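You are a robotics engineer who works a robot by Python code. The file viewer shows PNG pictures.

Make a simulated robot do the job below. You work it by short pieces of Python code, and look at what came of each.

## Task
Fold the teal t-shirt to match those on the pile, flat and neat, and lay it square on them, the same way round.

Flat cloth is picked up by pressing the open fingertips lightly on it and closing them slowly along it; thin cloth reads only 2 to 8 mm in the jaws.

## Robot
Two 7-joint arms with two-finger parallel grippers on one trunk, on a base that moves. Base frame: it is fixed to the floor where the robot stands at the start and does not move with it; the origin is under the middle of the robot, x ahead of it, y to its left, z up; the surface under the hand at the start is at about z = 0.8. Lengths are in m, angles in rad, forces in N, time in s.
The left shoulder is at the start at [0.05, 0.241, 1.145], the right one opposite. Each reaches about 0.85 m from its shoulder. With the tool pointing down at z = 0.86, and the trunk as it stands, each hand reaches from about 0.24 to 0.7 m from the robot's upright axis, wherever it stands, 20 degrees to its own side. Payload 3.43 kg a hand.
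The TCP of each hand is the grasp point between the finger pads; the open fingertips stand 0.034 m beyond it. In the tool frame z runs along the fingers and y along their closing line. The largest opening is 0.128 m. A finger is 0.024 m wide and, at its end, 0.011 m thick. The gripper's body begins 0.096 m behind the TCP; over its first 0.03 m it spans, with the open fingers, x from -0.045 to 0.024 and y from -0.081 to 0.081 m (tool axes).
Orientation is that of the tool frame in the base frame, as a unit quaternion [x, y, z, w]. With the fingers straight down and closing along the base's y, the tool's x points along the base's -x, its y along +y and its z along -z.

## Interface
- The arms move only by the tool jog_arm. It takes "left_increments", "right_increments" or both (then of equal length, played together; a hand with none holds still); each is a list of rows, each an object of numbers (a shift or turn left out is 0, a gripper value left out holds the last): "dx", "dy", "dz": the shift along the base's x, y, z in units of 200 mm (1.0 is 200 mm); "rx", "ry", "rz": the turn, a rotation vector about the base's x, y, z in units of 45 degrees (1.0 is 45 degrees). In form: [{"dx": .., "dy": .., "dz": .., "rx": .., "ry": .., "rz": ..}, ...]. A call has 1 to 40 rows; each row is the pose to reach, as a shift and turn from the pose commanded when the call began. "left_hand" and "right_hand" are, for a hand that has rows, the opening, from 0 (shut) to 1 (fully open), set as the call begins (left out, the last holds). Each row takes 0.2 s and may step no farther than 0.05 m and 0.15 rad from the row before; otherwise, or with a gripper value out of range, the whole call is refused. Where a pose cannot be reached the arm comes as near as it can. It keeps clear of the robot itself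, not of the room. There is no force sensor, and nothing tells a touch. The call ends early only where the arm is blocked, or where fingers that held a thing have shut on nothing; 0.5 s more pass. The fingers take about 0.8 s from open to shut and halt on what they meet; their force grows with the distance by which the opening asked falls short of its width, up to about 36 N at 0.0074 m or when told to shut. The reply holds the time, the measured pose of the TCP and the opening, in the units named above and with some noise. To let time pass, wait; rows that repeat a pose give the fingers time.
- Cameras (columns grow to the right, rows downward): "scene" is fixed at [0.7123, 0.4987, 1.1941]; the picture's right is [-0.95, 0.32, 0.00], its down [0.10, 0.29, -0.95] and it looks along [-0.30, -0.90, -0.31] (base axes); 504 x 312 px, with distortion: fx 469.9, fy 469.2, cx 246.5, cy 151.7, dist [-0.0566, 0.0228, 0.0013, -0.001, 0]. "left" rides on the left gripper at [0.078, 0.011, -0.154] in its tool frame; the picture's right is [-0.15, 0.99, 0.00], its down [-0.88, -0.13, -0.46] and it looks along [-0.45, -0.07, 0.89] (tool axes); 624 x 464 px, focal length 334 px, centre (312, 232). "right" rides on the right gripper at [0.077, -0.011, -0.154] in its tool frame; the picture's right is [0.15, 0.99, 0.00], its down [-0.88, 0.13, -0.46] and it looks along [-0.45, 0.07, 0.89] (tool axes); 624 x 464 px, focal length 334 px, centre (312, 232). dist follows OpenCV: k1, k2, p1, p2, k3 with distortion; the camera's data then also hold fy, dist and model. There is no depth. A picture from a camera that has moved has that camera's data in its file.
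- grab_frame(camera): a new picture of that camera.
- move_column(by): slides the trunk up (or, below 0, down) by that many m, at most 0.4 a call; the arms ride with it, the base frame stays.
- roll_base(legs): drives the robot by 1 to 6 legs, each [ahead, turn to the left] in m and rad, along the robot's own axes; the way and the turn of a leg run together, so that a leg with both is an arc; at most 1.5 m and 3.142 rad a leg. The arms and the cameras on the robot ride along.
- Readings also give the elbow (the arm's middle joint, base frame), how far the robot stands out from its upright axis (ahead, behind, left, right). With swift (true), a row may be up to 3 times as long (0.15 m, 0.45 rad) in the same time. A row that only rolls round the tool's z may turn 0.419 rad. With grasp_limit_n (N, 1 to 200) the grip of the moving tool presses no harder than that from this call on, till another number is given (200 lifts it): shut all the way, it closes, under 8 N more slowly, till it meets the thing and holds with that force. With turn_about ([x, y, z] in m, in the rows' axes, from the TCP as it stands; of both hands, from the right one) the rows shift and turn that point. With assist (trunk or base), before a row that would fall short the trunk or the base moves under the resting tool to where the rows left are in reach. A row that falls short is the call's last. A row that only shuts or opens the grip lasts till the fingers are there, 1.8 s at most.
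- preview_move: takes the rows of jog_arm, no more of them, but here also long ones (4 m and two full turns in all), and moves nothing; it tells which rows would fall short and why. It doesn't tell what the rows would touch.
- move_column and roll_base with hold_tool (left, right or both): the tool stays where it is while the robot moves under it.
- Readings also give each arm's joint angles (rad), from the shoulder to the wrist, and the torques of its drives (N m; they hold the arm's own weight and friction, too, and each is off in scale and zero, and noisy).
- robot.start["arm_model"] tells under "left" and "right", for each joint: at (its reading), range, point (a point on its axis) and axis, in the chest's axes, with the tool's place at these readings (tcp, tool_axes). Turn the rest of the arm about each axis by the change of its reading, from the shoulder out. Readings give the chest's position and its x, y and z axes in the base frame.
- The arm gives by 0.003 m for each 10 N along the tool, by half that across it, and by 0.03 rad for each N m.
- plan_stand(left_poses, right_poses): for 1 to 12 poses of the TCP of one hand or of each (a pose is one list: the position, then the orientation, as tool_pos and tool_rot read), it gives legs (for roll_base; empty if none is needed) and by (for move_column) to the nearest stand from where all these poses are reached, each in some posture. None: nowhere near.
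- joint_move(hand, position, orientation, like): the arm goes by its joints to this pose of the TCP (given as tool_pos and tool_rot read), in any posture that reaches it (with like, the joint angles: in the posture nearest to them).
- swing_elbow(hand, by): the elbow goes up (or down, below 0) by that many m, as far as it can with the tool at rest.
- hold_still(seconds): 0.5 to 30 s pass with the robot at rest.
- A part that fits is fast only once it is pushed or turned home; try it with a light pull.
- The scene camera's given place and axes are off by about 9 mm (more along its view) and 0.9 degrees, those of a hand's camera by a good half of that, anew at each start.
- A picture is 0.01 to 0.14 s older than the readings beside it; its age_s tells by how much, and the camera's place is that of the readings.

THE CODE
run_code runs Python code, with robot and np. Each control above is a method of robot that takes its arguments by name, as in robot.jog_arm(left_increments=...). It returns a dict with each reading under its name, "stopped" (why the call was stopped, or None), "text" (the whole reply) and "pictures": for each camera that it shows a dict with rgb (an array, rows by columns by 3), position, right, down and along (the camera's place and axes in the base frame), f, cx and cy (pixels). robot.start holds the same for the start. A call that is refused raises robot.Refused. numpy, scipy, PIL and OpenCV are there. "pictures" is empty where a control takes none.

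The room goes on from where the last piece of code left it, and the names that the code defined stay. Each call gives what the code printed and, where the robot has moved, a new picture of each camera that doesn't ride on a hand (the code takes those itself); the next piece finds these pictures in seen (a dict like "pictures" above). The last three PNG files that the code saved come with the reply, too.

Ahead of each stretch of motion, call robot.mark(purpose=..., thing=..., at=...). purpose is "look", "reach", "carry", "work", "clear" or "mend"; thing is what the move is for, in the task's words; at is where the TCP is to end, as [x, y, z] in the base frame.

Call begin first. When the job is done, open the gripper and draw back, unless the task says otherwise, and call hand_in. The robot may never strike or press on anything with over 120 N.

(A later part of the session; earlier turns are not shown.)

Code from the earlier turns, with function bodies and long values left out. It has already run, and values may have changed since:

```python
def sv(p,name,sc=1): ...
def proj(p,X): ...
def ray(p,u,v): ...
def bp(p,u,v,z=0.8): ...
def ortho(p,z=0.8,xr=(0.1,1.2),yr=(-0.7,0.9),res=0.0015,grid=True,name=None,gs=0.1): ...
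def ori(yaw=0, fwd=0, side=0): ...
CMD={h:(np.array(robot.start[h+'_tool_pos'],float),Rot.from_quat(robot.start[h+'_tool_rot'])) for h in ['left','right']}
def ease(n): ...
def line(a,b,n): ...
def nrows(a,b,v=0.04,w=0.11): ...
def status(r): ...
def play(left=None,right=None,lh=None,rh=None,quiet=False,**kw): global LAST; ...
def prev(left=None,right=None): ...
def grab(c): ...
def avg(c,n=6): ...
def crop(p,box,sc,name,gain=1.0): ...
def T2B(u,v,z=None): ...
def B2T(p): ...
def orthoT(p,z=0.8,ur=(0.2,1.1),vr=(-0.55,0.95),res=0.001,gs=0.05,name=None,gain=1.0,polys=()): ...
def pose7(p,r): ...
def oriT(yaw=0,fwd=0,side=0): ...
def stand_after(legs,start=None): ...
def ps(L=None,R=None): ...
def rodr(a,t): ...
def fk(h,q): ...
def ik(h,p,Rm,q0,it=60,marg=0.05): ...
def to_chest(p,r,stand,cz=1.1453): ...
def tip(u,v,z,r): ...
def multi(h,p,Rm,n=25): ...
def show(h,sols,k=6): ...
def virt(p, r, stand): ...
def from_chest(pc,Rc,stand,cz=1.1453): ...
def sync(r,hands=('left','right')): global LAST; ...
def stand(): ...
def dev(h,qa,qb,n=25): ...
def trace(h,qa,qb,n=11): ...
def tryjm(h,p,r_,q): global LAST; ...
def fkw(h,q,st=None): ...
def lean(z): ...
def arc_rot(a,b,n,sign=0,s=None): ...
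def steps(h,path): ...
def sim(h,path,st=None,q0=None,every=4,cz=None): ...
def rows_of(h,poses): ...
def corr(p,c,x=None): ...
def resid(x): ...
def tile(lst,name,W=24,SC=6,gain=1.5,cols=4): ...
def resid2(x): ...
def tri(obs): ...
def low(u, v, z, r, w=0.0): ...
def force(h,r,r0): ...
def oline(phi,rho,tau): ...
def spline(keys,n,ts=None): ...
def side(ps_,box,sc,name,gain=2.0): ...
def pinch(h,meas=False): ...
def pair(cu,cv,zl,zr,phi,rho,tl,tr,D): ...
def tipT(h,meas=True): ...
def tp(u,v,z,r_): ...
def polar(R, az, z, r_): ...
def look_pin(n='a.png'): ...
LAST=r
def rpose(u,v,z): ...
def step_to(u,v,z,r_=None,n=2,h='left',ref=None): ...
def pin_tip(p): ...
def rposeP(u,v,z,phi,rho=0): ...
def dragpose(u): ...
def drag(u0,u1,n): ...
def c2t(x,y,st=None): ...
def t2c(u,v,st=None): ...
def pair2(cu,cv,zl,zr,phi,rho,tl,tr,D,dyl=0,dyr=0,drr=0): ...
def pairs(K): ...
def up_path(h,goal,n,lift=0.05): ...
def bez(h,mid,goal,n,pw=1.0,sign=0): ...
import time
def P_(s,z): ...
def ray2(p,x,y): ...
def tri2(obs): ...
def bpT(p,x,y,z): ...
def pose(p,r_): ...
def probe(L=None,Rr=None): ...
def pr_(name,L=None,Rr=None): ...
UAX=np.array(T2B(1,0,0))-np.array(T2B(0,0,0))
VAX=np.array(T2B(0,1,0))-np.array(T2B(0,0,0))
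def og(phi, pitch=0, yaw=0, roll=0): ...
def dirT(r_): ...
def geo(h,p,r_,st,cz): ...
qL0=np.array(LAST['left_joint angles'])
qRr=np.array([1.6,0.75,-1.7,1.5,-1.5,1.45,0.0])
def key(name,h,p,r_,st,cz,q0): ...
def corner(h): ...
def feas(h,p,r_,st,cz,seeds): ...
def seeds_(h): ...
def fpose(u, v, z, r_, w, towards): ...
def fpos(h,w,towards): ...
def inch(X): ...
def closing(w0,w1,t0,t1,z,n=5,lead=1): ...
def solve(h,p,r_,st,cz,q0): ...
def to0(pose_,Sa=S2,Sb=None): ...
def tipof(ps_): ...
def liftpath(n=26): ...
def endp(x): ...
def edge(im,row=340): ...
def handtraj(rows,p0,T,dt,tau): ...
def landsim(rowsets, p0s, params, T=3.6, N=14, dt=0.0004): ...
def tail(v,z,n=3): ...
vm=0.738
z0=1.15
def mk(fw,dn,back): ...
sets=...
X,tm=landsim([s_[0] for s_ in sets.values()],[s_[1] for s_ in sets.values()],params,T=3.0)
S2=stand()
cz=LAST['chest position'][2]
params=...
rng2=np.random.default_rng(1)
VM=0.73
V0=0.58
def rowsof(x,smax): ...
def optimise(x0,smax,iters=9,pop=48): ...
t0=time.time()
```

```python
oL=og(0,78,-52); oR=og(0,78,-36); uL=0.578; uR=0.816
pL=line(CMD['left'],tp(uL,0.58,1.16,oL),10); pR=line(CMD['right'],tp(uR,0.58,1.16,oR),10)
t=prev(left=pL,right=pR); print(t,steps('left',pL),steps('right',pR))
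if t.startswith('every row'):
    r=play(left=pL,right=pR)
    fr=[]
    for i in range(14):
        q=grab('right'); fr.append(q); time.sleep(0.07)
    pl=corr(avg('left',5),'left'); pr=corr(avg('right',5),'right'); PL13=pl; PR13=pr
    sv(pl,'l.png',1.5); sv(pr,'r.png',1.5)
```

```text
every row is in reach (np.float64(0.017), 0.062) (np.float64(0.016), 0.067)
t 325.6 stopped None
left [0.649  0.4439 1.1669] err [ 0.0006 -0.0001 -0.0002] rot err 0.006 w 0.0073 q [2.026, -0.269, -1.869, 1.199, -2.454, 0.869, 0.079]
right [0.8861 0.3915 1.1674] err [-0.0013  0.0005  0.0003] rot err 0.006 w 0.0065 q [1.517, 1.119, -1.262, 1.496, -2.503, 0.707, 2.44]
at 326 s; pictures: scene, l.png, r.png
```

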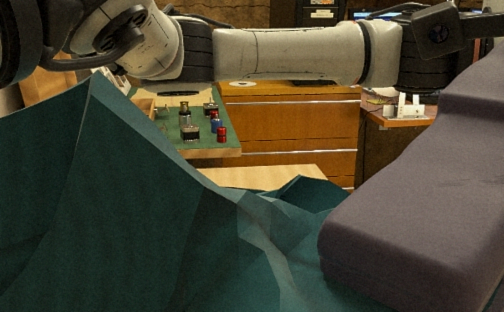

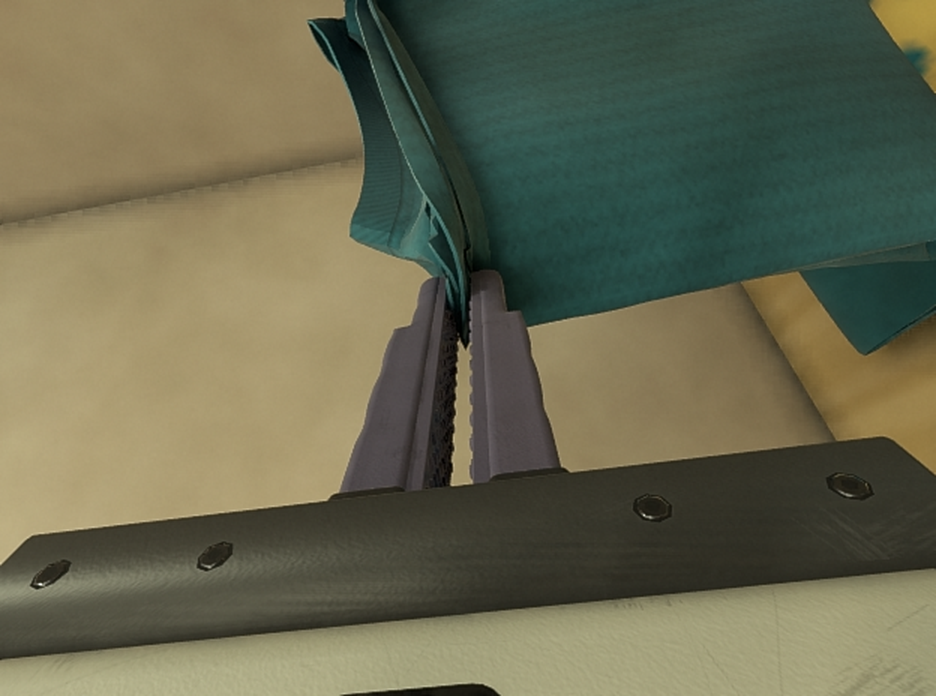

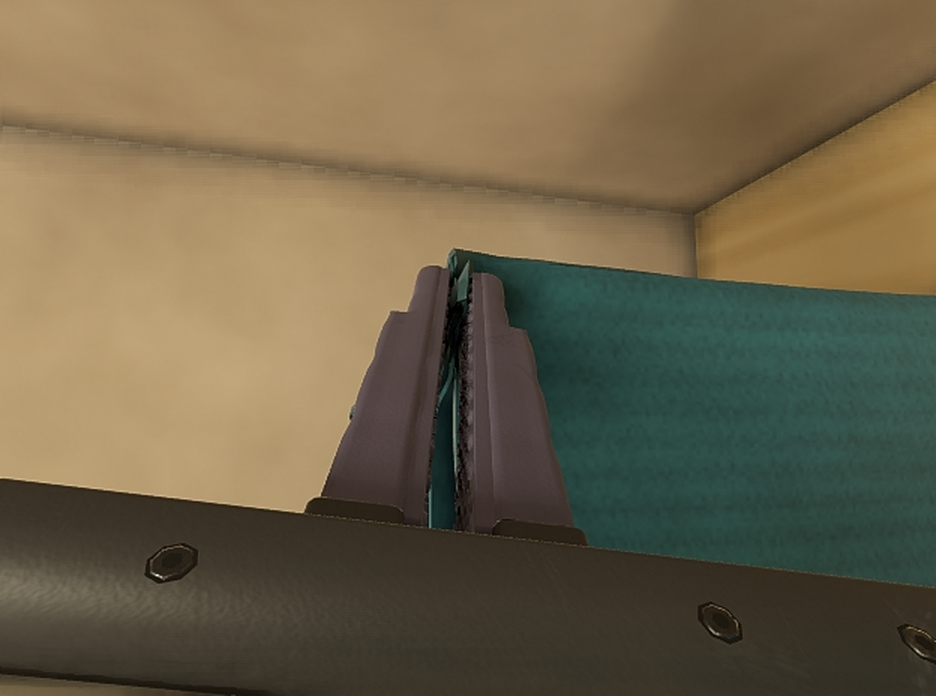

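```python
def bpV(p,x,y,v):
    o,d=ray2(p,x,y); oT=B2T(o); dT=np.array([d@UAX,d@VAX,d[2]]); return np.round(oT+dT*(v-oT[1])/dT[1],3)
for v in (0.575,0.585,0.595):
    print(v,'far',bpV(pr,456/1.5,250/1.5,v),bpV(pr,700/1.5,277/1.5,v),bpV(pr,934/1.5,296/1.5,v),' near',bpV(pl,530/1.5,325/1.5,v),bpV(pl,934/1.5,262/1.5,v))
def edge2(im,col=600):
    a=im[:,col-3:col+4].astype(float).mean(1); g=a[:,0]-a[:,2]
    i=120+np.argmax(g[120:]<5); return i-1+(g[i-1]-5)/(g[i-1]-g[i])
print([round(edge2(q['rgb']),1) for q in fr])
rows=[(0.658,1.165),(0.735,1.168),(0.735,1.150),(0.729,1.089),(0.720,1.025),(0.712,1.02)]
sL=[tp(uL,v,z,oL) for v,z in rows]; sR=[tp(uR,v,z,oR) for v,z in rows]
print(prev(left=sL,right=sR)); sim('left',sL,every=1); sim('right',sR,every=1)
X,tm=landsim([rows],[(0.58,1.16)],params,T=2.4); print(np.round(X[0,:,-1,0],3),np.round(tm[0],3)); print(np.round(X[0,6],3).tolist())
```

```text
0.575 far [0.832 0.575 1.163] [0.831 0.575 1.058] [0.833 0.575 0.926]  near [0.559 0.575 1.139] [0.545 0.575 0.971]
0.585 far [0.836 0.585 1.161] [0.834 0.585 1.05 ] [0.836 0.585 0.911]  near [0.564 0.585 1.136] [0.549 0.585 0.958]
0.595 far [0.839 0.595 1.158] [0.838 0.595 1.042] [0.84  0.595 0.895]  near [0.569 0.595 1.133] [0.553 0.595 0.945]
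[np.float64(197.2), np.float64(197.3), np.float64(196.9), np.float64(196.7), np.float64(196.6), np.float64(196.5), np.float64(196.6), np.float64(196.5), np.float64(196.5), np.float64(196.5), np.float64(196.6), np.float64(196.5), np.float64(196.6), np.float64(196.6)]
every row is in reach
l 0 [ 1.97 -0.22 -1.91  1.01 -2.41  0.67 -0.05] e 0.000 elb [0.33 0.15 0.11] wr [ 0.47 -0.11  0.08]
l 1 [ 1.89 -0.26 -1.96  0.68 -2.18  0.45 -0.35] e 0.000 elb [0.33 0.14 0.08] wr [ 0.54 -0.08  0.08]
l 2 [ 1.86 -0.26 -1.97  0.71 -2.27  0.44 -0.27] e 0.000 elb [0.34 0.14 0.08] wr [ 0.54 -0.08  0.06]
l 3 [ 1.77 -0.24 -2.01  0.78 -2.56  0.47  0.  ] e 0.000 elb [0.34 0.15 0.05] wr [ 0.53 -0.08  0.  ]
l 4 [ 1.64 -0.25 -2.02  0.79 -2.81  0.51  0.19] e 0.000 elb [0.35 0.15 0.01] wr [ 0.53 -0.08 -0.06]
l 5 [ 1.67 -0.26 -2.09  0.83 -2.81  0.52  0.28] e 0.000 elb [0.34 0.14 0.02] wr [ 0.52 -0.09 -0.07]
r 0 [ 1.56  0.85 -1.28  1.17 -2.5   0.67  2.37] e 0.000 elb [ 0.27 -0.46  0.  ] wr [ 0.55 -0.39  0.08]
r 1 [ 1.62  0.53 -1.3   0.68 -2.41  0.53  2.2 ] e 0.000 elb [ 0.33 -0.38  0.02] wr [ 0.62 -0.36  0.08]
r 2 [ 1.59  0.54 -1.3   0.7  -2.46  0.51  2.25] e 0.000 elb [ 0.33 -0.38  0.01] wr [ 0.62 -0.36  0.06]
r 3 [ 1.47  0.59 -1.3   0.8  -2.64  0.47  2.45] e 0.000 elb [ 0.32 -0.4  -0.02] wr [ 0.62 -0.36  0.  ]
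r 4 [ 1.4   0.62 -1.41  0.82 -2.81  0.4   2.72] e 0.004 elb [ 0.31 -0.41 -0.04] wr [ 0.61 -0.37 -0.06]
r 5 [ 1.34  0.64 -1.27  0.87 -2.81  0.42  2.61] e 0.006 elb [ 0.3  -0.41 -0.05] wr [ 0.6  -0.37 -0.06]
[0.783 0.804 0.782 0.786 0.81  0.802 0.807 0.791] [0.871 0.831 0.786 0.796 0.824 0.872 0.829 0.791]
[[0.712, 1.02], [0.709, 1.0], [0.705, 0.98], [0.701, 0.961], [0.697, 0.941], [0.693, 0.921], [0.69, 0.902], [0.69, 0.882], [0.697, 0.863], [0.712, 0.85], [0.732, 0.846], [0.752, 0.846], [0.772, 0.846], [0.79, 0.838], [0.807, 0.828]]
at 326 s; pictures: scene
```

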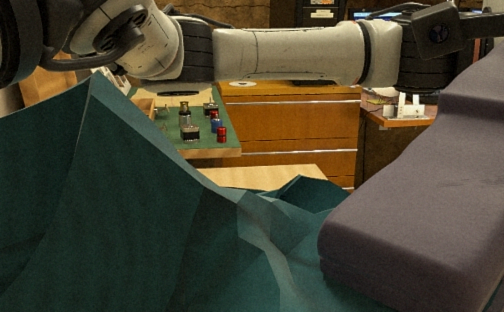

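```python
pts=[78,78,77,72,66,65]
sL=[tp(uL+0.001,v,z,og(0,pt,-52)) for (v,z),pt in zip(rows,pts)]; sR=[tp(uR+0.001,v,z,og(0,pt,-36)) for (v,z),pt in zip(rows,pts)]
t=prev(left=sL,right=sR); print(t,steps('left',sL),steps('right',sR)); sim('left',sL,every=1); sim('right',sR,every=1)
if t.startswith('every row'):
    r=play(left=sL,right=sR,swift=True)
    pl=corr(avg('left',5),'left'); pr=corr(avg('right',5),'right'); PL14=pl; PR14=pr
    sv(pl,'l.png',1.5); sv(pr,'r.png',1.5)
```

```text
every row is in reach (np.float64(0.078), 0.105) (np.float64(0.078), 0.105)
l 0 [ 1.97 -0.23 -1.91  1.01 -2.41  0.67 -0.05] e 0.000 elb [0.33 0.15 0.11] wr [ 0.47 -0.11  0.08]
l 1 [ 1.88 -0.27 -1.96  0.67 -2.17  0.44 -0.36] e 0.000 elb [0.33 0.14 0.08] wr [ 0.54 -0.08  0.08]
l 2 [ 1.86 -0.27 -1.97  0.68 -2.19  0.45 -0.35] e 0.000 elb [0.33 0.14 0.08] wr [ 0.54 -0.08  0.07]
l 3 [ 1.79 -0.28 -1.99  0.68 -2.16  0.46 -0.38] e 0.000 elb [0.34 0.14 0.06] wr [ 0.54 -0.08  0.03]
l 4 [ 1.71 -0.32 -2.    0.62 -2.05  0.48 -0.5 ] e 0.000 elb [0.34 0.13 0.03] wr [ 0.54 -0.09 -0.01]
l 5 [ 1.71 -0.32 -2.    0.65 -2.05  0.5  -0.49] e 0.000 elb [0.34 0.13 0.03] wr [ 0.54 -0.1  -0.01]
r 0 [ 1.56  0.85 -1.28  1.17 -2.5   0.67  2.37] e 0.000 elb [ 0.27 -0.46  0.  ] wr [ 0.55 -0.39  0.08]
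r 1 [ 1.63  0.52 -1.3   0.67 -2.4   0.53  2.19] e 0.000 elb [ 0.33 -0.38  0.02] wr [ 0.62 -0.36  0.08]
r 2 [ 1.6   0.53 -1.3   0.68 -2.41  0.52  2.21] e 0.000 elb [ 0.33 -0.38  0.01] wr [ 0.62 -0.36  0.07]
r 3 [ 1.54  0.55 -1.31  0.7  -2.38  0.54  2.2 ] e 0.000 elb [ 0.32 -0.39 -0.  ] wr [ 0.62 -0.36  0.03]
r 4 [ 1.48  0.54 -1.32  0.67 -2.29  0.56  2.14] e 0.000 elb [ 0.32 -0.38 -0.02] wr [ 0.62 -0.37 -0.01]
r 5 [ 1.47  0.57 -1.32  0.72 -2.29  0.58  2.15] e 0.000 elb [ 0.32 -0.39 -0.02] wr [ 0.62 -0.37 -0.01]
t 328.3 stopped None
left [0.677  0.5743 1.0333] err [ 0.0002 -0.0002 -0.0011] rot err 0.005 w 0.0073 q [1.66, -0.302, -1.866, 0.651, -2.182, 0.543, -0.52]
right [0.9144 0.5228 1.034 ] err [-0.0009  0.0008 -0.0004] rot err 0.006 w 0.0065 q [1.473, 0.578, -1.351, 0.731, -2.302, 0.569, 2.185]
at 329 s; pictures: scene, l.png, r.png
```

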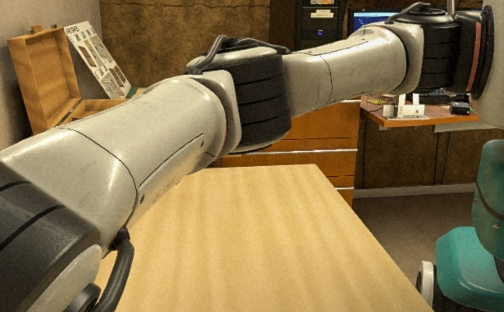

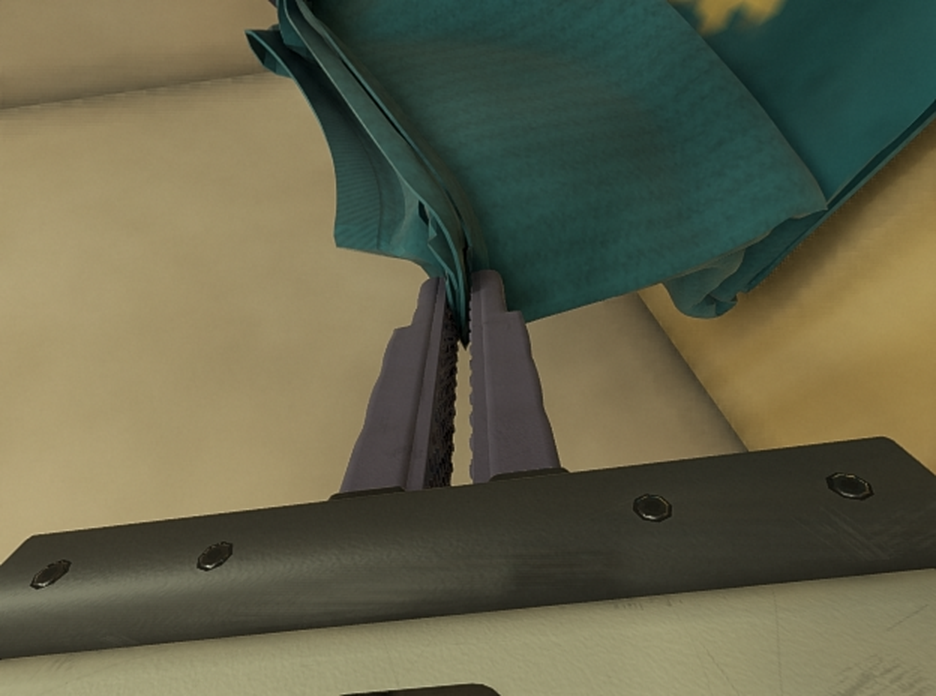

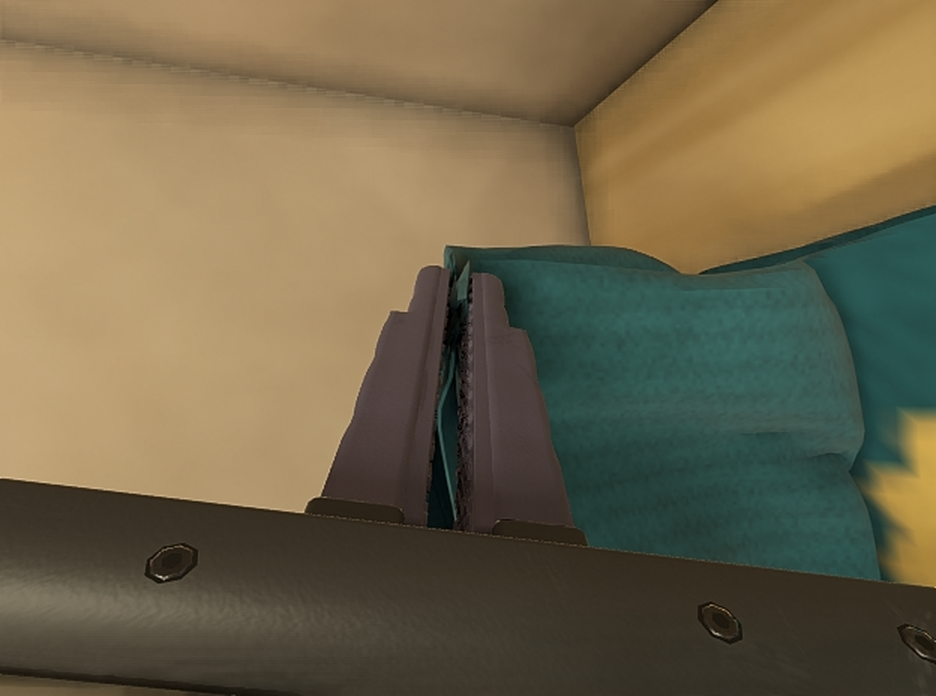

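```python
crop(pl,(400,100,624,260),5,'a.png',1.8)
orthoT(pl,z=0.84,ur=(0.48,0.72),vr=(0.58,0.88),res=0.0003,gs=0.02,name='b.png',gain=1.8)
for (x,y) in [(668,287),(700,316),(735,297),(826,208)]:
    print([bpT(pl,x/1.5,y/1.5,z) for z in (0.835,0.85,0.865)])
for (x,y) in [(808,262),(862,440),(880,560)]:
    print([bpT(pr,x/1.5,y/1.5,z) for z in (0.84,0.855)])
```

```text
[array([0.6  , 0.818, 0.835]), array([0.593, 0.801, 0.85 ]), array([0.586, 0.785, 0.865])]
[array([0.569, 0.81 , 0.835]), array([0.564, 0.794, 0.85 ]), array([0.559, 0.778, 0.865])]
[array([0.562, 0.777, 0.835]), array([0.557, 0.763, 0.85 ]), array([0.553, 0.749, 0.865])]
[array([0.563, 0.702, 0.835]), array([0.558, 0.693, 0.85 ]), array([0.554, 0.683, 0.865])]
[array([0.827, 0.69 , 0.84 ]), array([0.824, 0.681, 0.855])]
[array([0.74, 0.68, 0.84]), array([0.743, 0.672, 0.855])]
[array([0.686, 0.682, 0.84 ]), array([0.692, 0.674, 0.855])]
at 329 s; pictures: a.png, b.png
```

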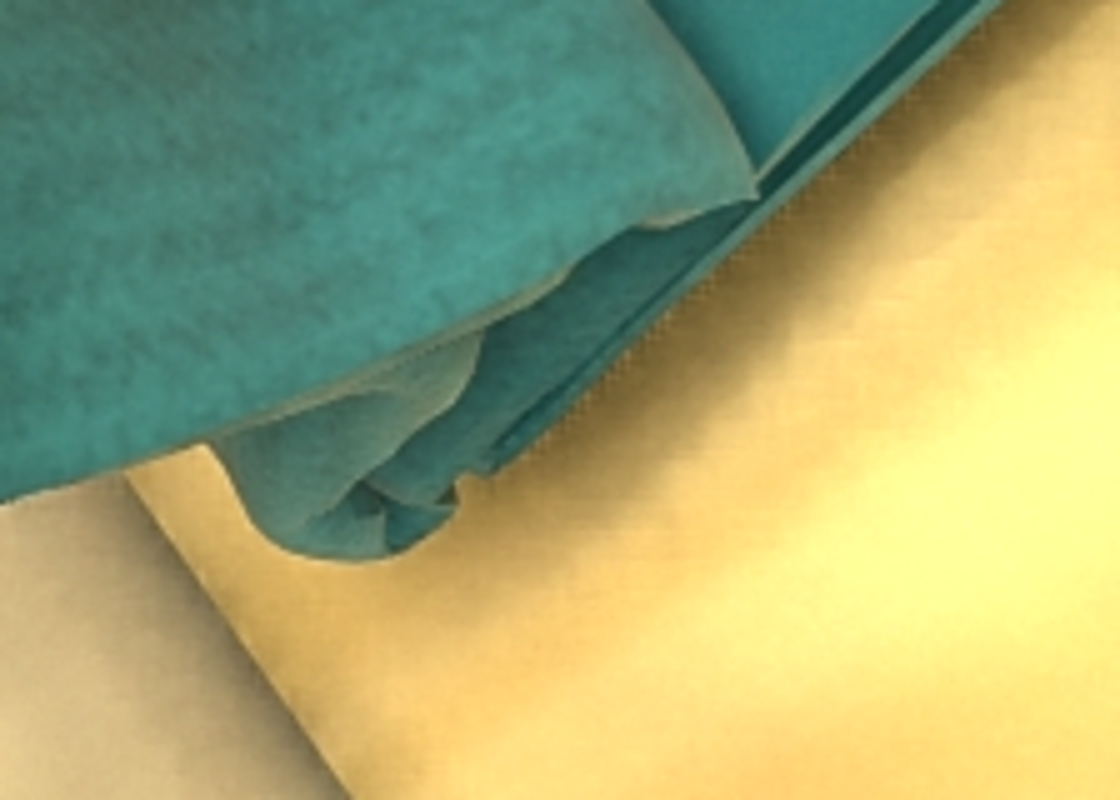

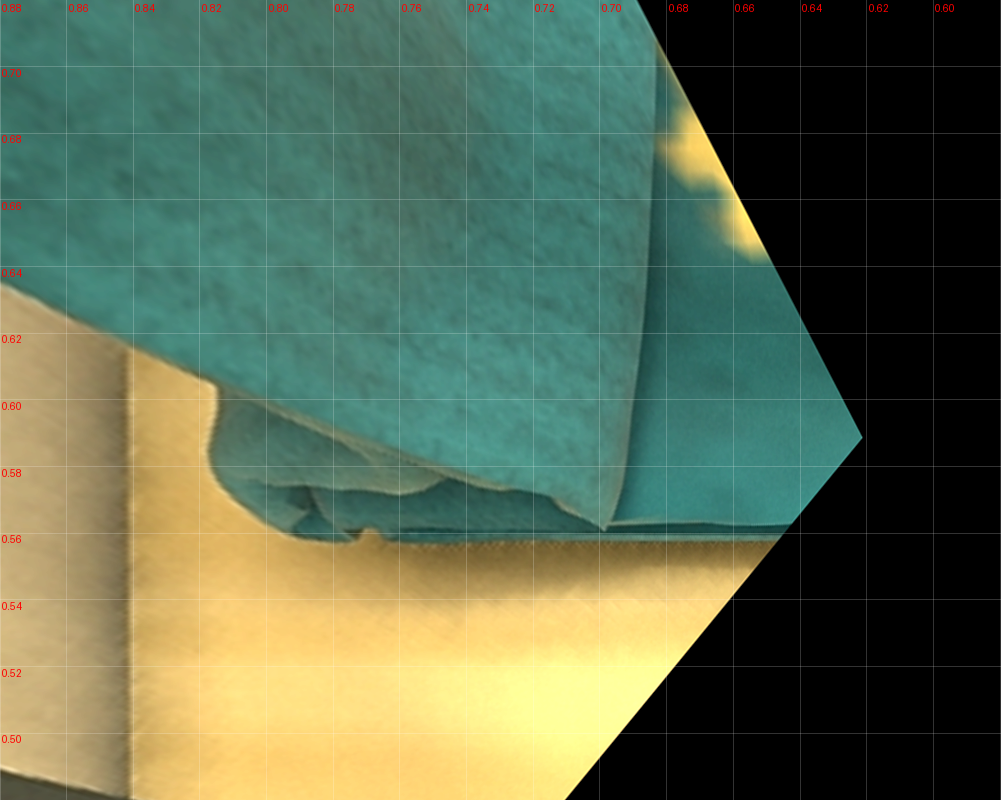

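```python
K=np.array([[0.712,1.02,65,-52,65,-36],[0.665,1.0,64,-56,66,-38],[0.62,0.975,62,-60,67,-40],[0.572,0.94,60,-64,68,-42]])
S=spline(K,12)
pL=[tp(0.579+0.003*(0.712-v)/0.14,v,z,og(0,a,b)) for v,z,a,b,c_,d_ in S]; pR=[tp(0.817+0.003*(0.712-v)/0.14,v,z,og(0,c_,d_)) for v,z,a,b,c_,d_ in S]
t=prev(left=pL,right=pR); print(t); qL=sim('left',pL,every=4); qR=sim('right',pR,every=4)
st=stand()
for f_ in (0.5,1.0):
    a=-0.04*f_; dh=-17*f_; hm=np.radians(st[2]+dh/2); S3=(st[0]+a*np.cos(hm),st[1]+a*np.sin(hm),st[2]+dh); print(np.round(S3,3))
    qL=sim('left',pL[-1:],st=S3,q0=qL); qR=sim('right',pR[-1:],st=S3,q0=qR)
for yl,yr in ((-40,-35),(-45,-30)):
    sim('left',line(pL[-1],tp(0.586,0.493,0.862,og(0,52,yl)),6),st=S3,q0=qL,every=9); sim('right',line(pR[-1],tp(0.822,0.493,0.862,og(0,58,yr)),6),st=S3,q0=qR,every=9)
```

```text
every row is in reach
l 0 [ 1.67 -0.29 -1.87  0.69 -2.19  0.55 -0.51] e 0.000 elb [0.34 0.13 0.02] wr [ 0.53 -0.1  -0.01]
l 4 [ 1.68 -0.24 -1.88  0.9  -2.3   0.59 -0.36] e 0.000 elb [0.35 0.15 0.02] wr [ 0.5  -0.1  -0.03]
l 8 [ 1.65 -0.23 -1.89  1.04 -2.36  0.61 -0.3 ] e 0.000 elb [0.35 0.15 0.02] wr [ 0.47 -0.12 -0.05]
l 11 [ 1.63 -0.24 -1.9   1.09 -2.41  0.62 -0.27] e 0.000 elb [0.35 0.15 0.01] wr [ 0.45 -0.12 -0.07]
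r 0 [ 1.46  0.61 -1.35  0.78 -2.32  0.58  2.21] e 0.000 elb [ 0.31 -0.4  -0.02] wr [ 0.61 -0.38 -0.01]
r 4 [ 1.38  0.81 -1.34  1.1  -2.53  0.64  2.48] e 0.000 elb [ 0.28 -0.45 -0.04] wr [ 0.57 -0.39 -0.04]
r 8 [ 1.24  0.97 -1.31  1.33 -2.74  0.67  2.7 ] e 0.000 elb [ 0.23 -0.49 -0.06] wr [ 0.52 -0.4  -0.08]
r 10 [ 1.13  1.02 -1.22  1.4  -2.81  0.69  2.74] e 0.001 elb [ 0.22 -0.49 -0.07] wr [ 0.5  -0.41 -0.09]
r 11 [ 1.03  1.02 -1.09  1.42 -2.81  0.7   2.68] e 0.005 elb [ 0.21 -0.5  -0.08] wr [ 0.5  -0.41 -0.1 ]
[5.5000e-02 1.0400e-01 5.5471e+01]
l 0 [ 1.64 -0.05 -1.92  1.2  -2.47  0.67 -0.19] e 0.000 elb [0.36 0.21 0.02] wr [ 0.48 -0.05 -0.07]
r 0 [ 1.15  0.68 -1.14  1.12 -2.8   0.62  2.54] e 0.000 elb [ 0.28 -0.42 -0.09] wr [ 0.57 -0.33 -0.1 ]
[4.3000e-02 8.8000e-02 4.6971e+01]
l 0 [ 1.66  0.15 -1.93  1.3  -2.51  0.71 -0.13] e 0.000 elb [0.36 0.27 0.02] wr [ 0.5   0.02 -0.07]
r 0 [ 1.29  0.3  -1.23  0.63 -2.62  0.42  2.32] e 0.000 elb [ 0.34 -0.31 -0.08] wr [ 0.63 -0.24 -0.1 ]
l 0 [ 1.64  0.1  -1.93  1.29 -2.51  0.78 -0.09] e 0.000 elb [0.36 0.25 0.02] wr [ 0.5   0.   -0.07]
l 5 [ 1.49 -0.3  -1.91  0.94 -2.41  1.17  0.07] e 0.000 elb [ 0.34  0.13 -0.03] wr [ 0.45 -0.13 -0.12]
r 0 [ 1.28  0.34 -1.24  0.68 -2.57  0.43  2.28] e 0.000 elb [ 0.34 -0.33 -0.08] wr [ 0.63 -0.25 -0.11]
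r 5 [ 1.23  0.55 -1.32  0.83 -2.1   0.43  1.89] e 0.000 elb [ 0.31 -0.39 -0.09] wr [ 0.6  -0.33 -0.14]
l 0 [ 1.65  0.11 -1.93  1.3  -2.51  0.77 -0.09] e 0.000 elb [0.36 0.26 0.02] wr [ 0.5   0.   -0.07]
l 5 [ 1.51 -0.23 -1.92  1.04 -2.42  1.11  0.05] e 0.000 elb [ 0.35  0.15 -0.02] wr [ 0.45 -0.11 -0.12]
r 0 [ 1.28  0.34 -1.24  0.67 -2.54  0.42  2.25] e 0.000 elb [ 0.34 -0.33 -0.08] wr [ 0.63 -0.26 -0.11]
r 5 [ 1.23  0.55 -1.31  0.77 -1.78  0.4   1.51] e 0.000 elb [ 0.31 -0.39 -0.09] wr [ 0.6  -0.35 -0.14]
at 329 s; pictures: scene
```

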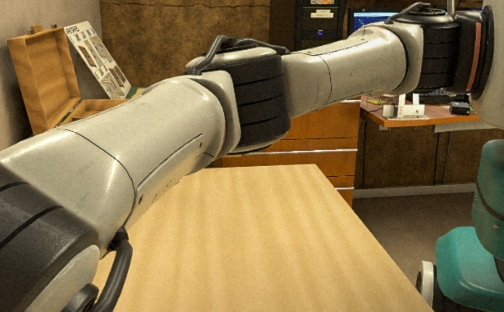

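```python
K=np.array([[0.712,1.02,65,-52,65,-36],[0.665,1.0,63,-56,64,-36],[0.615,0.972,61,-60,63,-37],[0.56,0.928,59,-65,62,-38]])
S=spline(K,12)
pL=[tp(0.579+0.003*(0.712-v)/0.14,v,z,og(0,a,b)) for v,z,a,b,c_,d_ in S]; pR=[tp(0.817+0.003*(0.712-v)/0.14,v,z,og(0,c_,d_)) for v,z,a,b,c_,d_ in S]
t=prev(left=pL,right=pR); print(t); qL=sim('left',pL,every=11); qR=sim('right',pR,every=11)
sim('left',pL[-1:],st=S3,q0=qL); sim('right',pR[-1:],st=S3,q0=qR)
if t.startswith('every row'):
    r=play(left=pL,right=pR)
    pl=corr(avg('left',5),'left'); pr=corr(avg('right',5),'right'); PL15=pl; PR15=pr
    sv(pl,'l.png',1.5); sv(pr,'r.png',1.5)
```

```text
every row is in reach
l 0 [ 1.67 -0.29 -1.86  0.68 -2.18  0.55 -0.52] e 0.000 elb [0.34 0.13 0.02] wr [ 0.53 -0.1  -0.01]
l 11 [ 1.61 -0.25 -1.91  1.09 -2.41  0.62 -0.27] e 0.000 elb [0.35 0.15 0.01] wr [ 0.44 -0.13 -0.08]
r 0 [ 1.47  0.61 -1.35  0.78 -2.3   0.58  2.19] e 0.000 elb [ 0.31 -0.4  -0.02] wr [ 0.61 -0.38 -0.01]
r 11 [ 1.21  1.09 -1.34  1.41 -2.57  0.62  2.58] e 0.000 elb [ 0.2  -0.51 -0.05] wr [ 0.49 -0.44 -0.09]
l 0 [ 1.65  0.13 -1.94  1.31 -2.51  0.71 -0.13] e 0.000 elb [0.36 0.26 0.02] wr [ 0.5   0.01 -0.08]
r 0 [ 1.38  0.34 -1.44  0.6  -2.11  0.41  2.  ] e 0.000 elb [ 0.34 -0.32 -0.05] wr [ 0.64 -0.27 -0.09]
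t 332.1 stopped None
left [0.6504 0.4322 0.9453] err [ 0.0003  0.0006 -0.0002] rot err 0.010 w 0.0073 q [1.602, -0.246, -1.894, 1.091, -2.417, 0.634, -0.274]
right [0.8882 0.3733 0.9441] err [-0.0012 -0.0002  0.0001] rot err 0.006 w 0.0065 q [1.213, 1.093, -1.337, 1.414, -2.574, 0.616, 2.581]
at 332 s; pictures: scene, l.png, r.png
```

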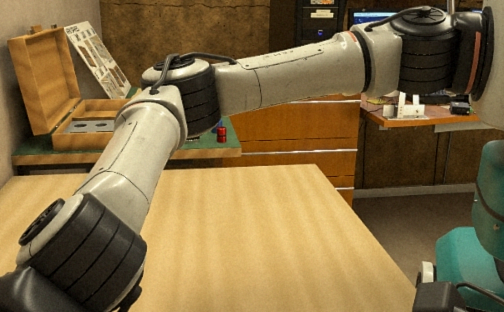

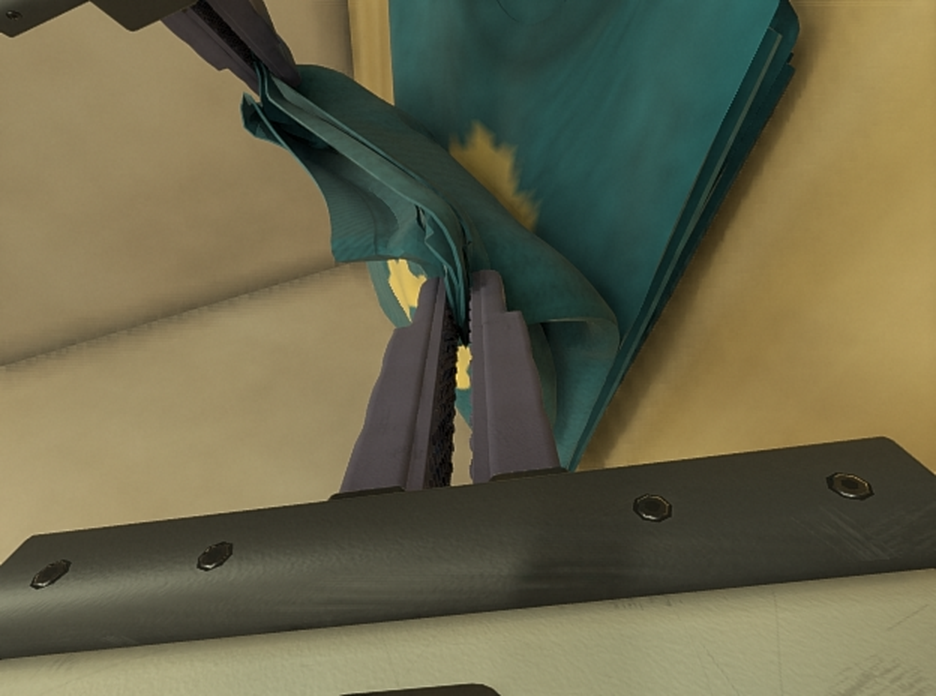

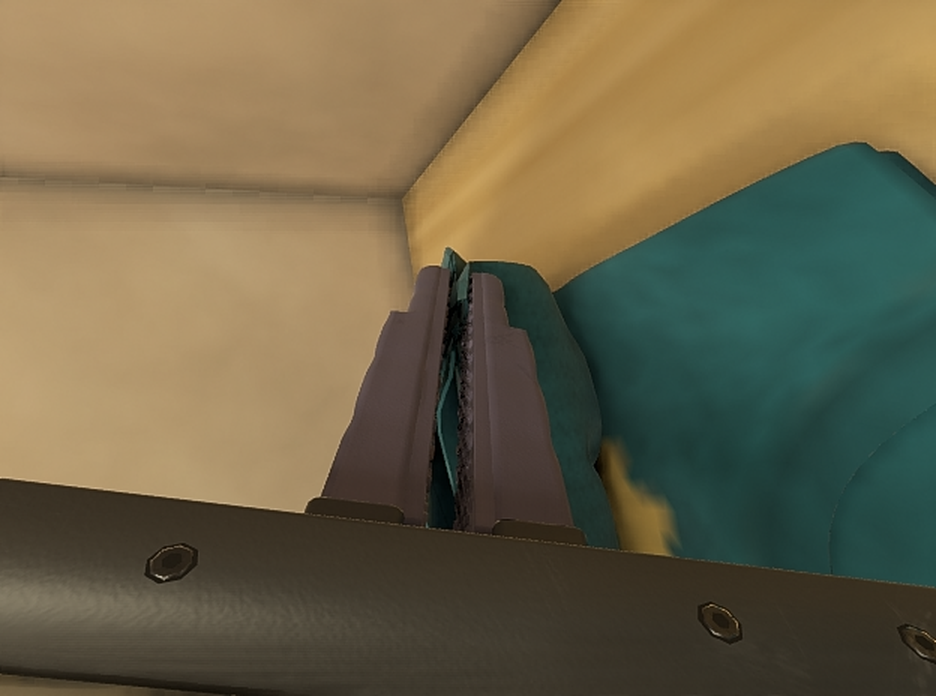

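```python
r=robot.roll_base(legs=[[-0.038,float(np.radians(-16))]],hold_tool='both'); sync(r); print(r['stopped'],stand(),tipT('left'),tipT('right'),r['left_width'],r['right_width'],r['left_joint angles'],r['right_joint angles'])
l0=tipT('left',False); q0=tipT('right',False)
K=np.array([[0,0.928,59,-65,62,-38],[0.45,0.902,57,-55,60,-35],[0.8,0.882,55,-47,59,-32],[1,0.874,54,-45,58,-30]])
S=spline(K,10)
pL=[tp(l0[0]+(0.585-l0[0])*s,l0[1]+(0.505-l0[1])*s,z,og(0,a,b)) for s,z,a,b,c_,d_ in S]; pR=[tp(q0[0]+(0.822-q0[0])*s,q0[1]+(0.505-q0[1])*s,z,og(0,c_,d_)) for s,z,a,b,c_,d_ in S]
t=prev(left=pL,right=pR); print(t,steps('left',pL)); qL=sim('left',pL,every=11); qR=sim('right',pR,every=11)
```

```text
None [4.37283159e-02 8.94879008e-02 4.79844891e+01] [0.58241113 0.56028281 0.92821635] [0.81857085 0.56066532 0.9286896 ] 0.0073 0.0065 [1.635, 0.119, -1.915, 1.295, -2.503, 0.707, -0.161] [1.381, 0.394, -1.433, 0.684, -2.192, 0.442, 2.094]
every row is in reach (np.float64(0.012), 0.063)
l 0 [ 1.62  0.09 -1.91  1.29 -2.51  0.76 -0.13] e 0.000 elb [0.36 0.25 0.01] wr [ 0.49 -0.01 -0.08]
l 9 [ 1.52 -0.22 -1.89  1.06 -2.47  1.11  0.05] e 0.000 elb [ 0.35  0.16 -0.02] wr [ 0.45 -0.11 -0.11]
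r 0 [ 1.37  0.41 -1.43  0.7  -2.16  0.44  2.06] e 0.000 elb [ 0.34 -0.35 -0.06] wr [ 0.63 -0.28 -0.09]
r 9 [ 1.29  0.57 -1.4   0.78 -1.76  0.4   1.58] e 0.000 elb [ 0.31 -0.39 -0.07] wr [ 0.61 -0.35 -0.12]
at 336 s; pictures: scene
```

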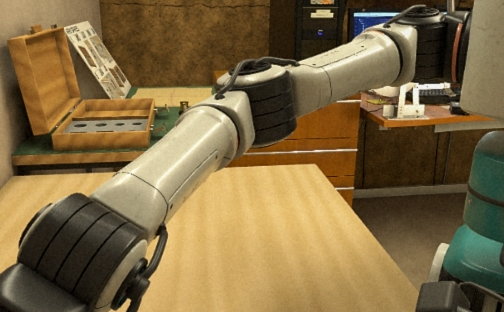

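```python
r=play(left=pL,right=pR)
pl=corr(avg('left',6),'left'); pr=corr(avg('right',6),'right'); PL16=pl; PR16=pr
sv(pl,'l.png',1.5); sv(pr,'r.png',1.5); print(B2T(pl['position']),B2T(pr['position']))
```

```text
t 338.0 stopped None
left [0.6479 0.3691 0.8943] err [0.0001 0.0004 0.0003] rot err 0.004 w 0.0073 q [1.515, -0.218, -1.892, 1.056, -2.471, 1.115, 0.04]
right [0.8838 0.3168 0.8924] err [-0.0005 -0.0003  0.0004] rot err 0.008 w 0.0065 q [1.283, 0.571, -1.393, 0.792, -1.773, 0.396, 1.595]
[0.52349811 0.33975686 0.97285002] [0.80976544 0.34343038 0.9710733 ]
at 338 s; pictures: scene, l.png, r.png
```

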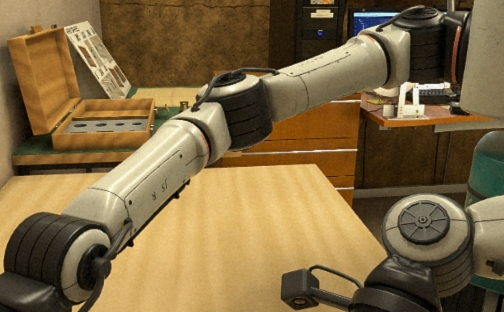

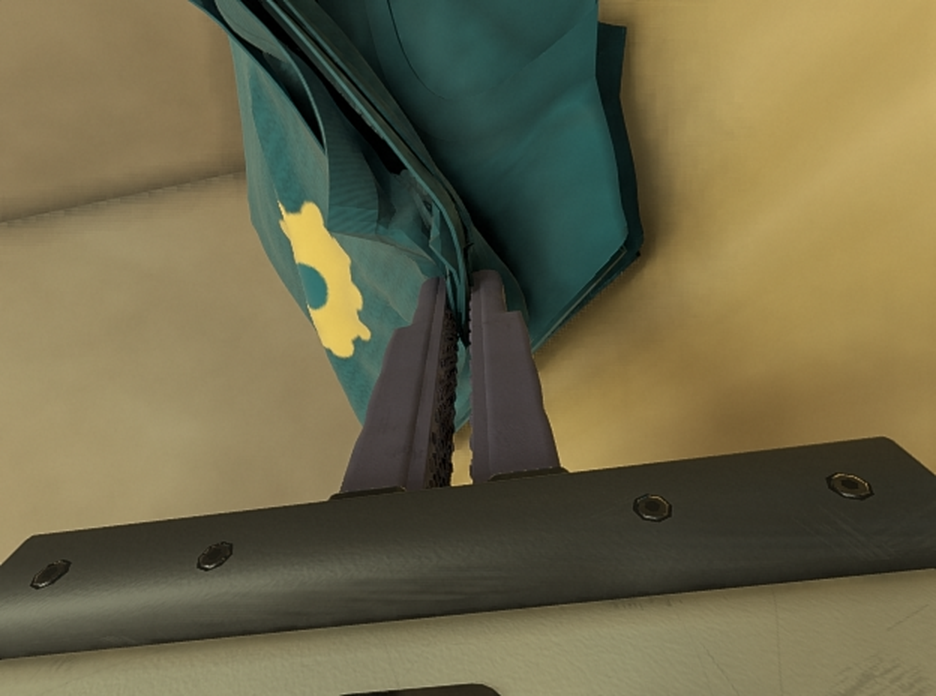

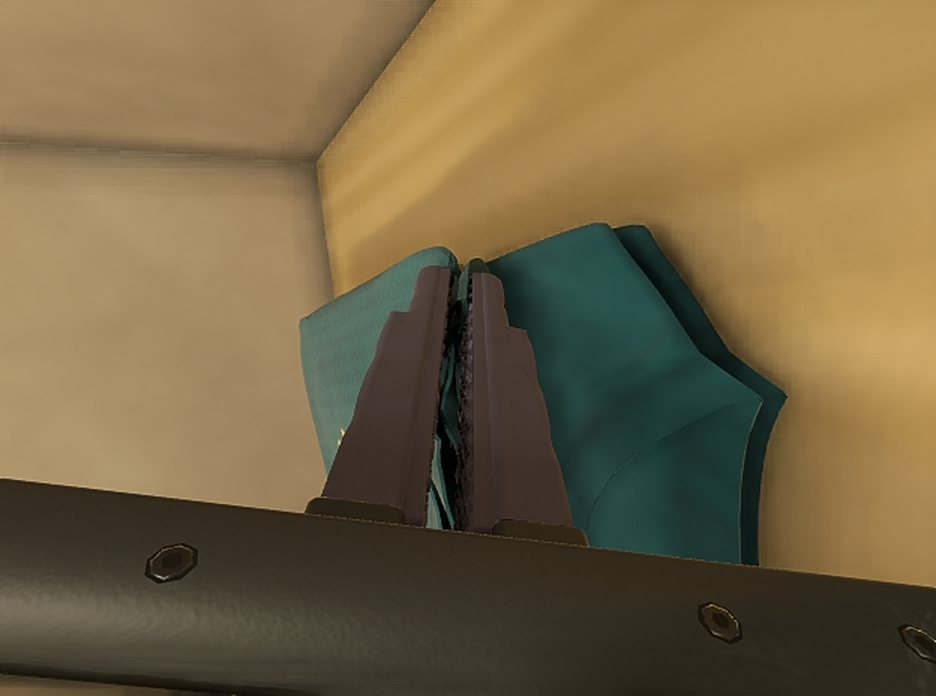

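```python
print('far fold corner',tri2([(pr,301/1.5,320/1.5),(pl,251/1.5,222/1.5)]))
print('gear',[bpT(pl,316/1.5,286/1.5,z) for z in (0.85,0.855,0.86)])
print('far corner by z',[bpT(pr,301/1.5,320/1.5,z) for z in (0.85,0.86,0.87)])
print('far shoulder',[bpT(pr,445/1.5,247/1.5,z) for z in (0.86,0.87,0.88)])
print('pile far shoulder',[bpT(pr,605/1.5,224/1.5,z) for z in (0.83,0.835)],'tip',[bpT(pr,762/1.5,400/1.5,z) for z in (0.825,0.835)])
print('pile near shoulder',[bpT(pl,627/1.5,240/1.5,z) for z in (0.83,0.835)])
crop(pl,(120,0,400,330),3,'a.png',1.7)
```

```text
far fold corner (array([0.8367, 0.7612, 0.8723]), [0.0012, 0.0012])
gear [array([0.748, 0.758, 0.85 ]), array([0.739, 0.741, 0.855]), array([0.73 , 0.724, 0.86 ])]
far corner by z [array([0.842, 0.849, 0.85 ]), array([0.84 , 0.807, 0.86 ]), array([0.837, 0.766, 0.87 ])]
far shoulder [array([0.848, 0.534, 0.86 ]), array([0.844, 0.517, 0.87 ]), array([0.841, 0.5  , 0.88 ])]
pile far shoulder [array([0.842, 0.47 , 0.83 ]), array([0.841, 0.466, 0.835])] tip [array([0.779, 0.424, 0.825]), array([0.781, 0.419, 0.835])]
pile near shoulder [array([0.566, 0.461, 0.83 ]), array([0.565, 0.457, 0.835])]
at 338 s; pictures: a.png
```

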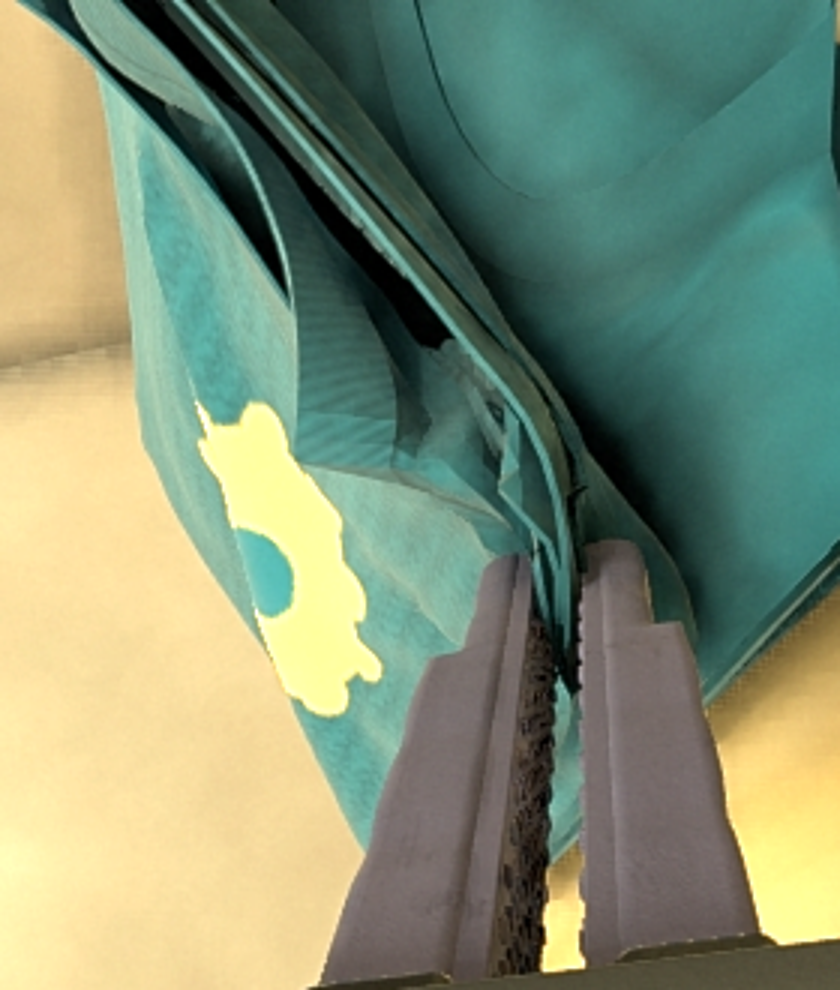

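```python
oL=og(0,54,-45); oR=og(0,58,-30)
pL=line(CMD['left'],tp(0.585,0.497,0.862,oL),4); pR=line(CMD['right'],tp(0.822,0.499,0.862,oR),4)
# way out
outL=[tp(0.585-du,0.497-dv,0.862+dz,oL) for du,dv,dz in ((0.002,0.008,0.001),(0.006,0.02,0.002),(0.012,0.034,0.004),(0.02,0.048,0.008),(0.03,0.06,0.016))]
outR=[tp(0.822-du,0.499-dv,0.862+dz,oR) for du,dv,dz in ((0.001,0.008,0.001),(0.003,0.02,0.002),(0.006,0.034,0.004),(0.01,0.048,0.008),(0.015,0.06,0.016))]
t=prev(left=pL+outL,right=pR+outR); print(t); sim('left',pL+outL,every=2)
```

```text
every row is in reach
l 0 [ 1.51 -0.22 -1.89  1.05 -2.47  1.11  0.05] e 0.000 elb [ 0.35  0.15 -0.02] wr [ 0.45 -0.11 -0.11]
l 2 [ 1.5  -0.23 -1.9   1.05 -2.49  1.12  0.06] e 0.000 elb [ 0.35  0.15 -0.03] wr [ 0.45 -0.12 -0.12]
l 4 [ 1.5  -0.24 -1.9   1.07 -2.49  1.14  0.08] e 0.000 elb [ 0.35  0.15 -0.03] wr [ 0.44 -0.12 -0.12]
l 6 [ 1.51 -0.25 -1.9   1.15 -2.5   1.21  0.13] e 0.000 elb [ 0.34  0.15 -0.03] wr [ 0.41 -0.13 -0.12]
l 8 [ 1.54 -0.24 -1.88  1.28 -2.5   1.31  0.19] e 0.000 elb [ 0.35  0.15 -0.02] wr [ 0.38 -0.14 -0.1 ]
at 338 s; pictures: scene
```

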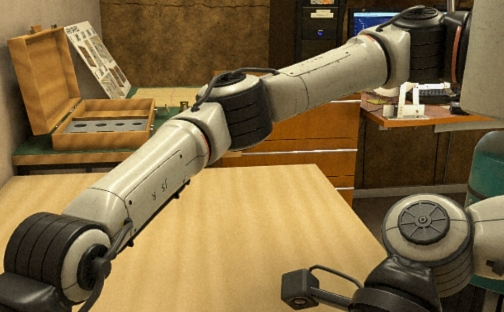

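```python
r=play(left=pL,right=pR)
robot.mark(purpose='clear',thing='folded teal t-shirt on the pile',at=[float(x) for x in tip(0.52,0.45,0.98,og(0,30,-50))])
r=play(left=pL[-1:]*3+outL,right=pR[-1:]*3+outR,lh=0.032/0.128,rh=0.032/0.128,grasp_limit_n=200)
pl=corr(avg('left',6),'left'); pr=corr(avg('right',6),'right'); PL17=pl; PR17=pr
sv(pl,'l.png',1.5); sv(pr,'r.png',1.5)
```

```text
t 339.2 stopped None
left [0.6463 0.3611 0.8818] err [ 0.      0.0002 -0.0002] rot err 0.004 w 0.0073 q [1.492, -0.237, -1.906, 1.044, -2.491, 1.117, 0.065]
right [0.883  0.3114 0.8801] err [-0.0002  0.0002  0.0001] rot err 0.004 w 0.0065 q [1.262, 0.576, -1.391, 0.791, -1.765, 0.384, 1.574]
t 346.1 stopped None
left [0.605  0.3072 0.8977] err [-0.0004 -0.0005 -0.0003] rot err 0.003 w 0.0324 q [1.538, -0.241, -1.885, 1.281, -2.499, 1.312, 0.188]
right [0.8572 0.2552 0.8966] err [0.0002 0.     0.0006] rot err 0.004 w 0.0324 q [1.237, 0.84, -1.395, 1.178, -2.009, 0.422, 1.878]
at 346 s; pictures: scene, l.png, r.png
```

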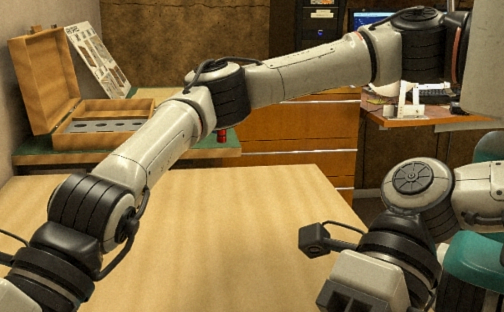

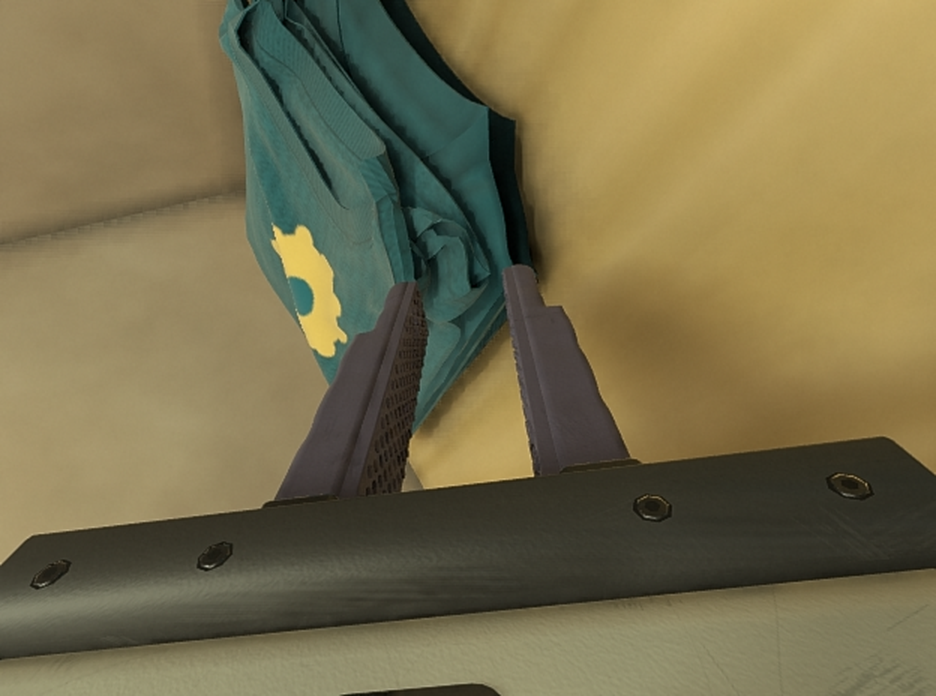

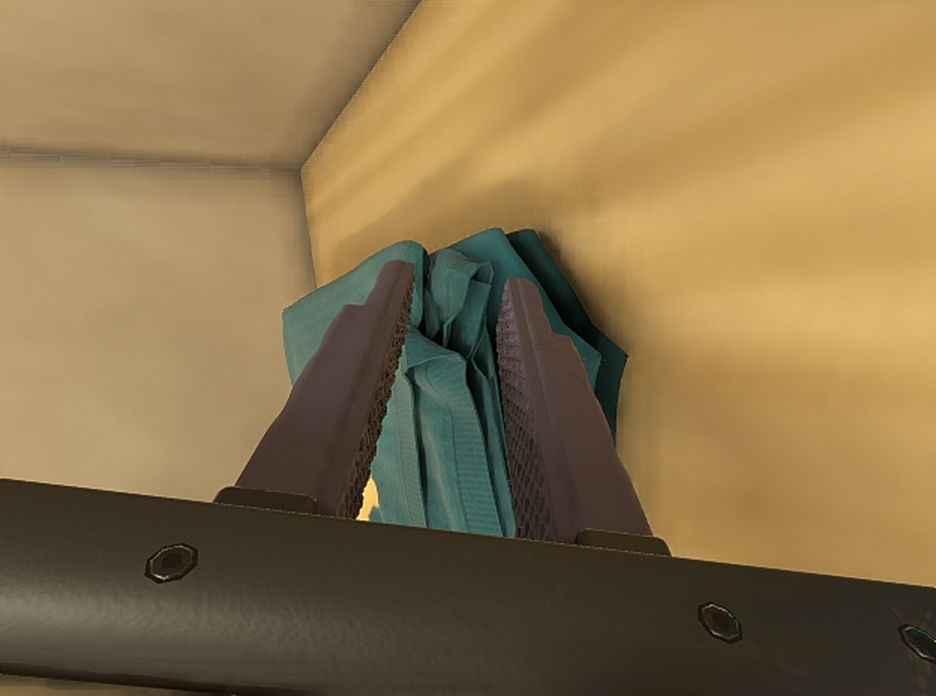

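```python
pL=line(CMD['left'],tp(0.57,0.56,1.0,og(0,42,-52)),8); pR=line(CMD['right'],tp(0.73,0.47,1.04,og(0,36,-22)),8)
t=prev(left=pL,right=pR); print(t,steps('left',pL),steps('right',pR))
if t.startswith('every row'):
    r=play(left=pL,right=pR,lh=0.9,rh=0.9)
    pl=corr(avg('left',6),'left'); pr=corr(avg('right',6),'right'); PL18=pl; PR18=pr
    sv(pl,'l.png',1.5); sv(pr,'r.png',1.5); print(B2T(pl['position']),B2T(pr['position']))
    orthoT(pr,z=0.86,ur=(0.5,0.9),vr=(0.38,0.86),res=0.0005,gs=0.05,name='a.png',gain=1.4)
```

```text
every row is in reach (np.float64(0.028), 0.037) (np.float64(0.029), 0.063)
t 348.2 stopped None
left [0.6461 0.4311 1.0261] err [-0.      0.0005  0.0008] rot err 0.004 w 0.115 q [1.73, -0.054, -1.627, 0.984, -1.995, 1.145, -0.588]
right [0.7954 0.3047 1.0678] err [ 0.     -0.0006  0.0003] rot err 0.005 w 0.1148 q [1.698, 0.586, -1.377, 0.953, -1.646, 1.22, 1.587]
[0.50724814 0.41870403 1.13112495] [0.75967415 0.35234654 1.18547017]
at 348 s; pictures: scene, l.png, r.png, a.png
```

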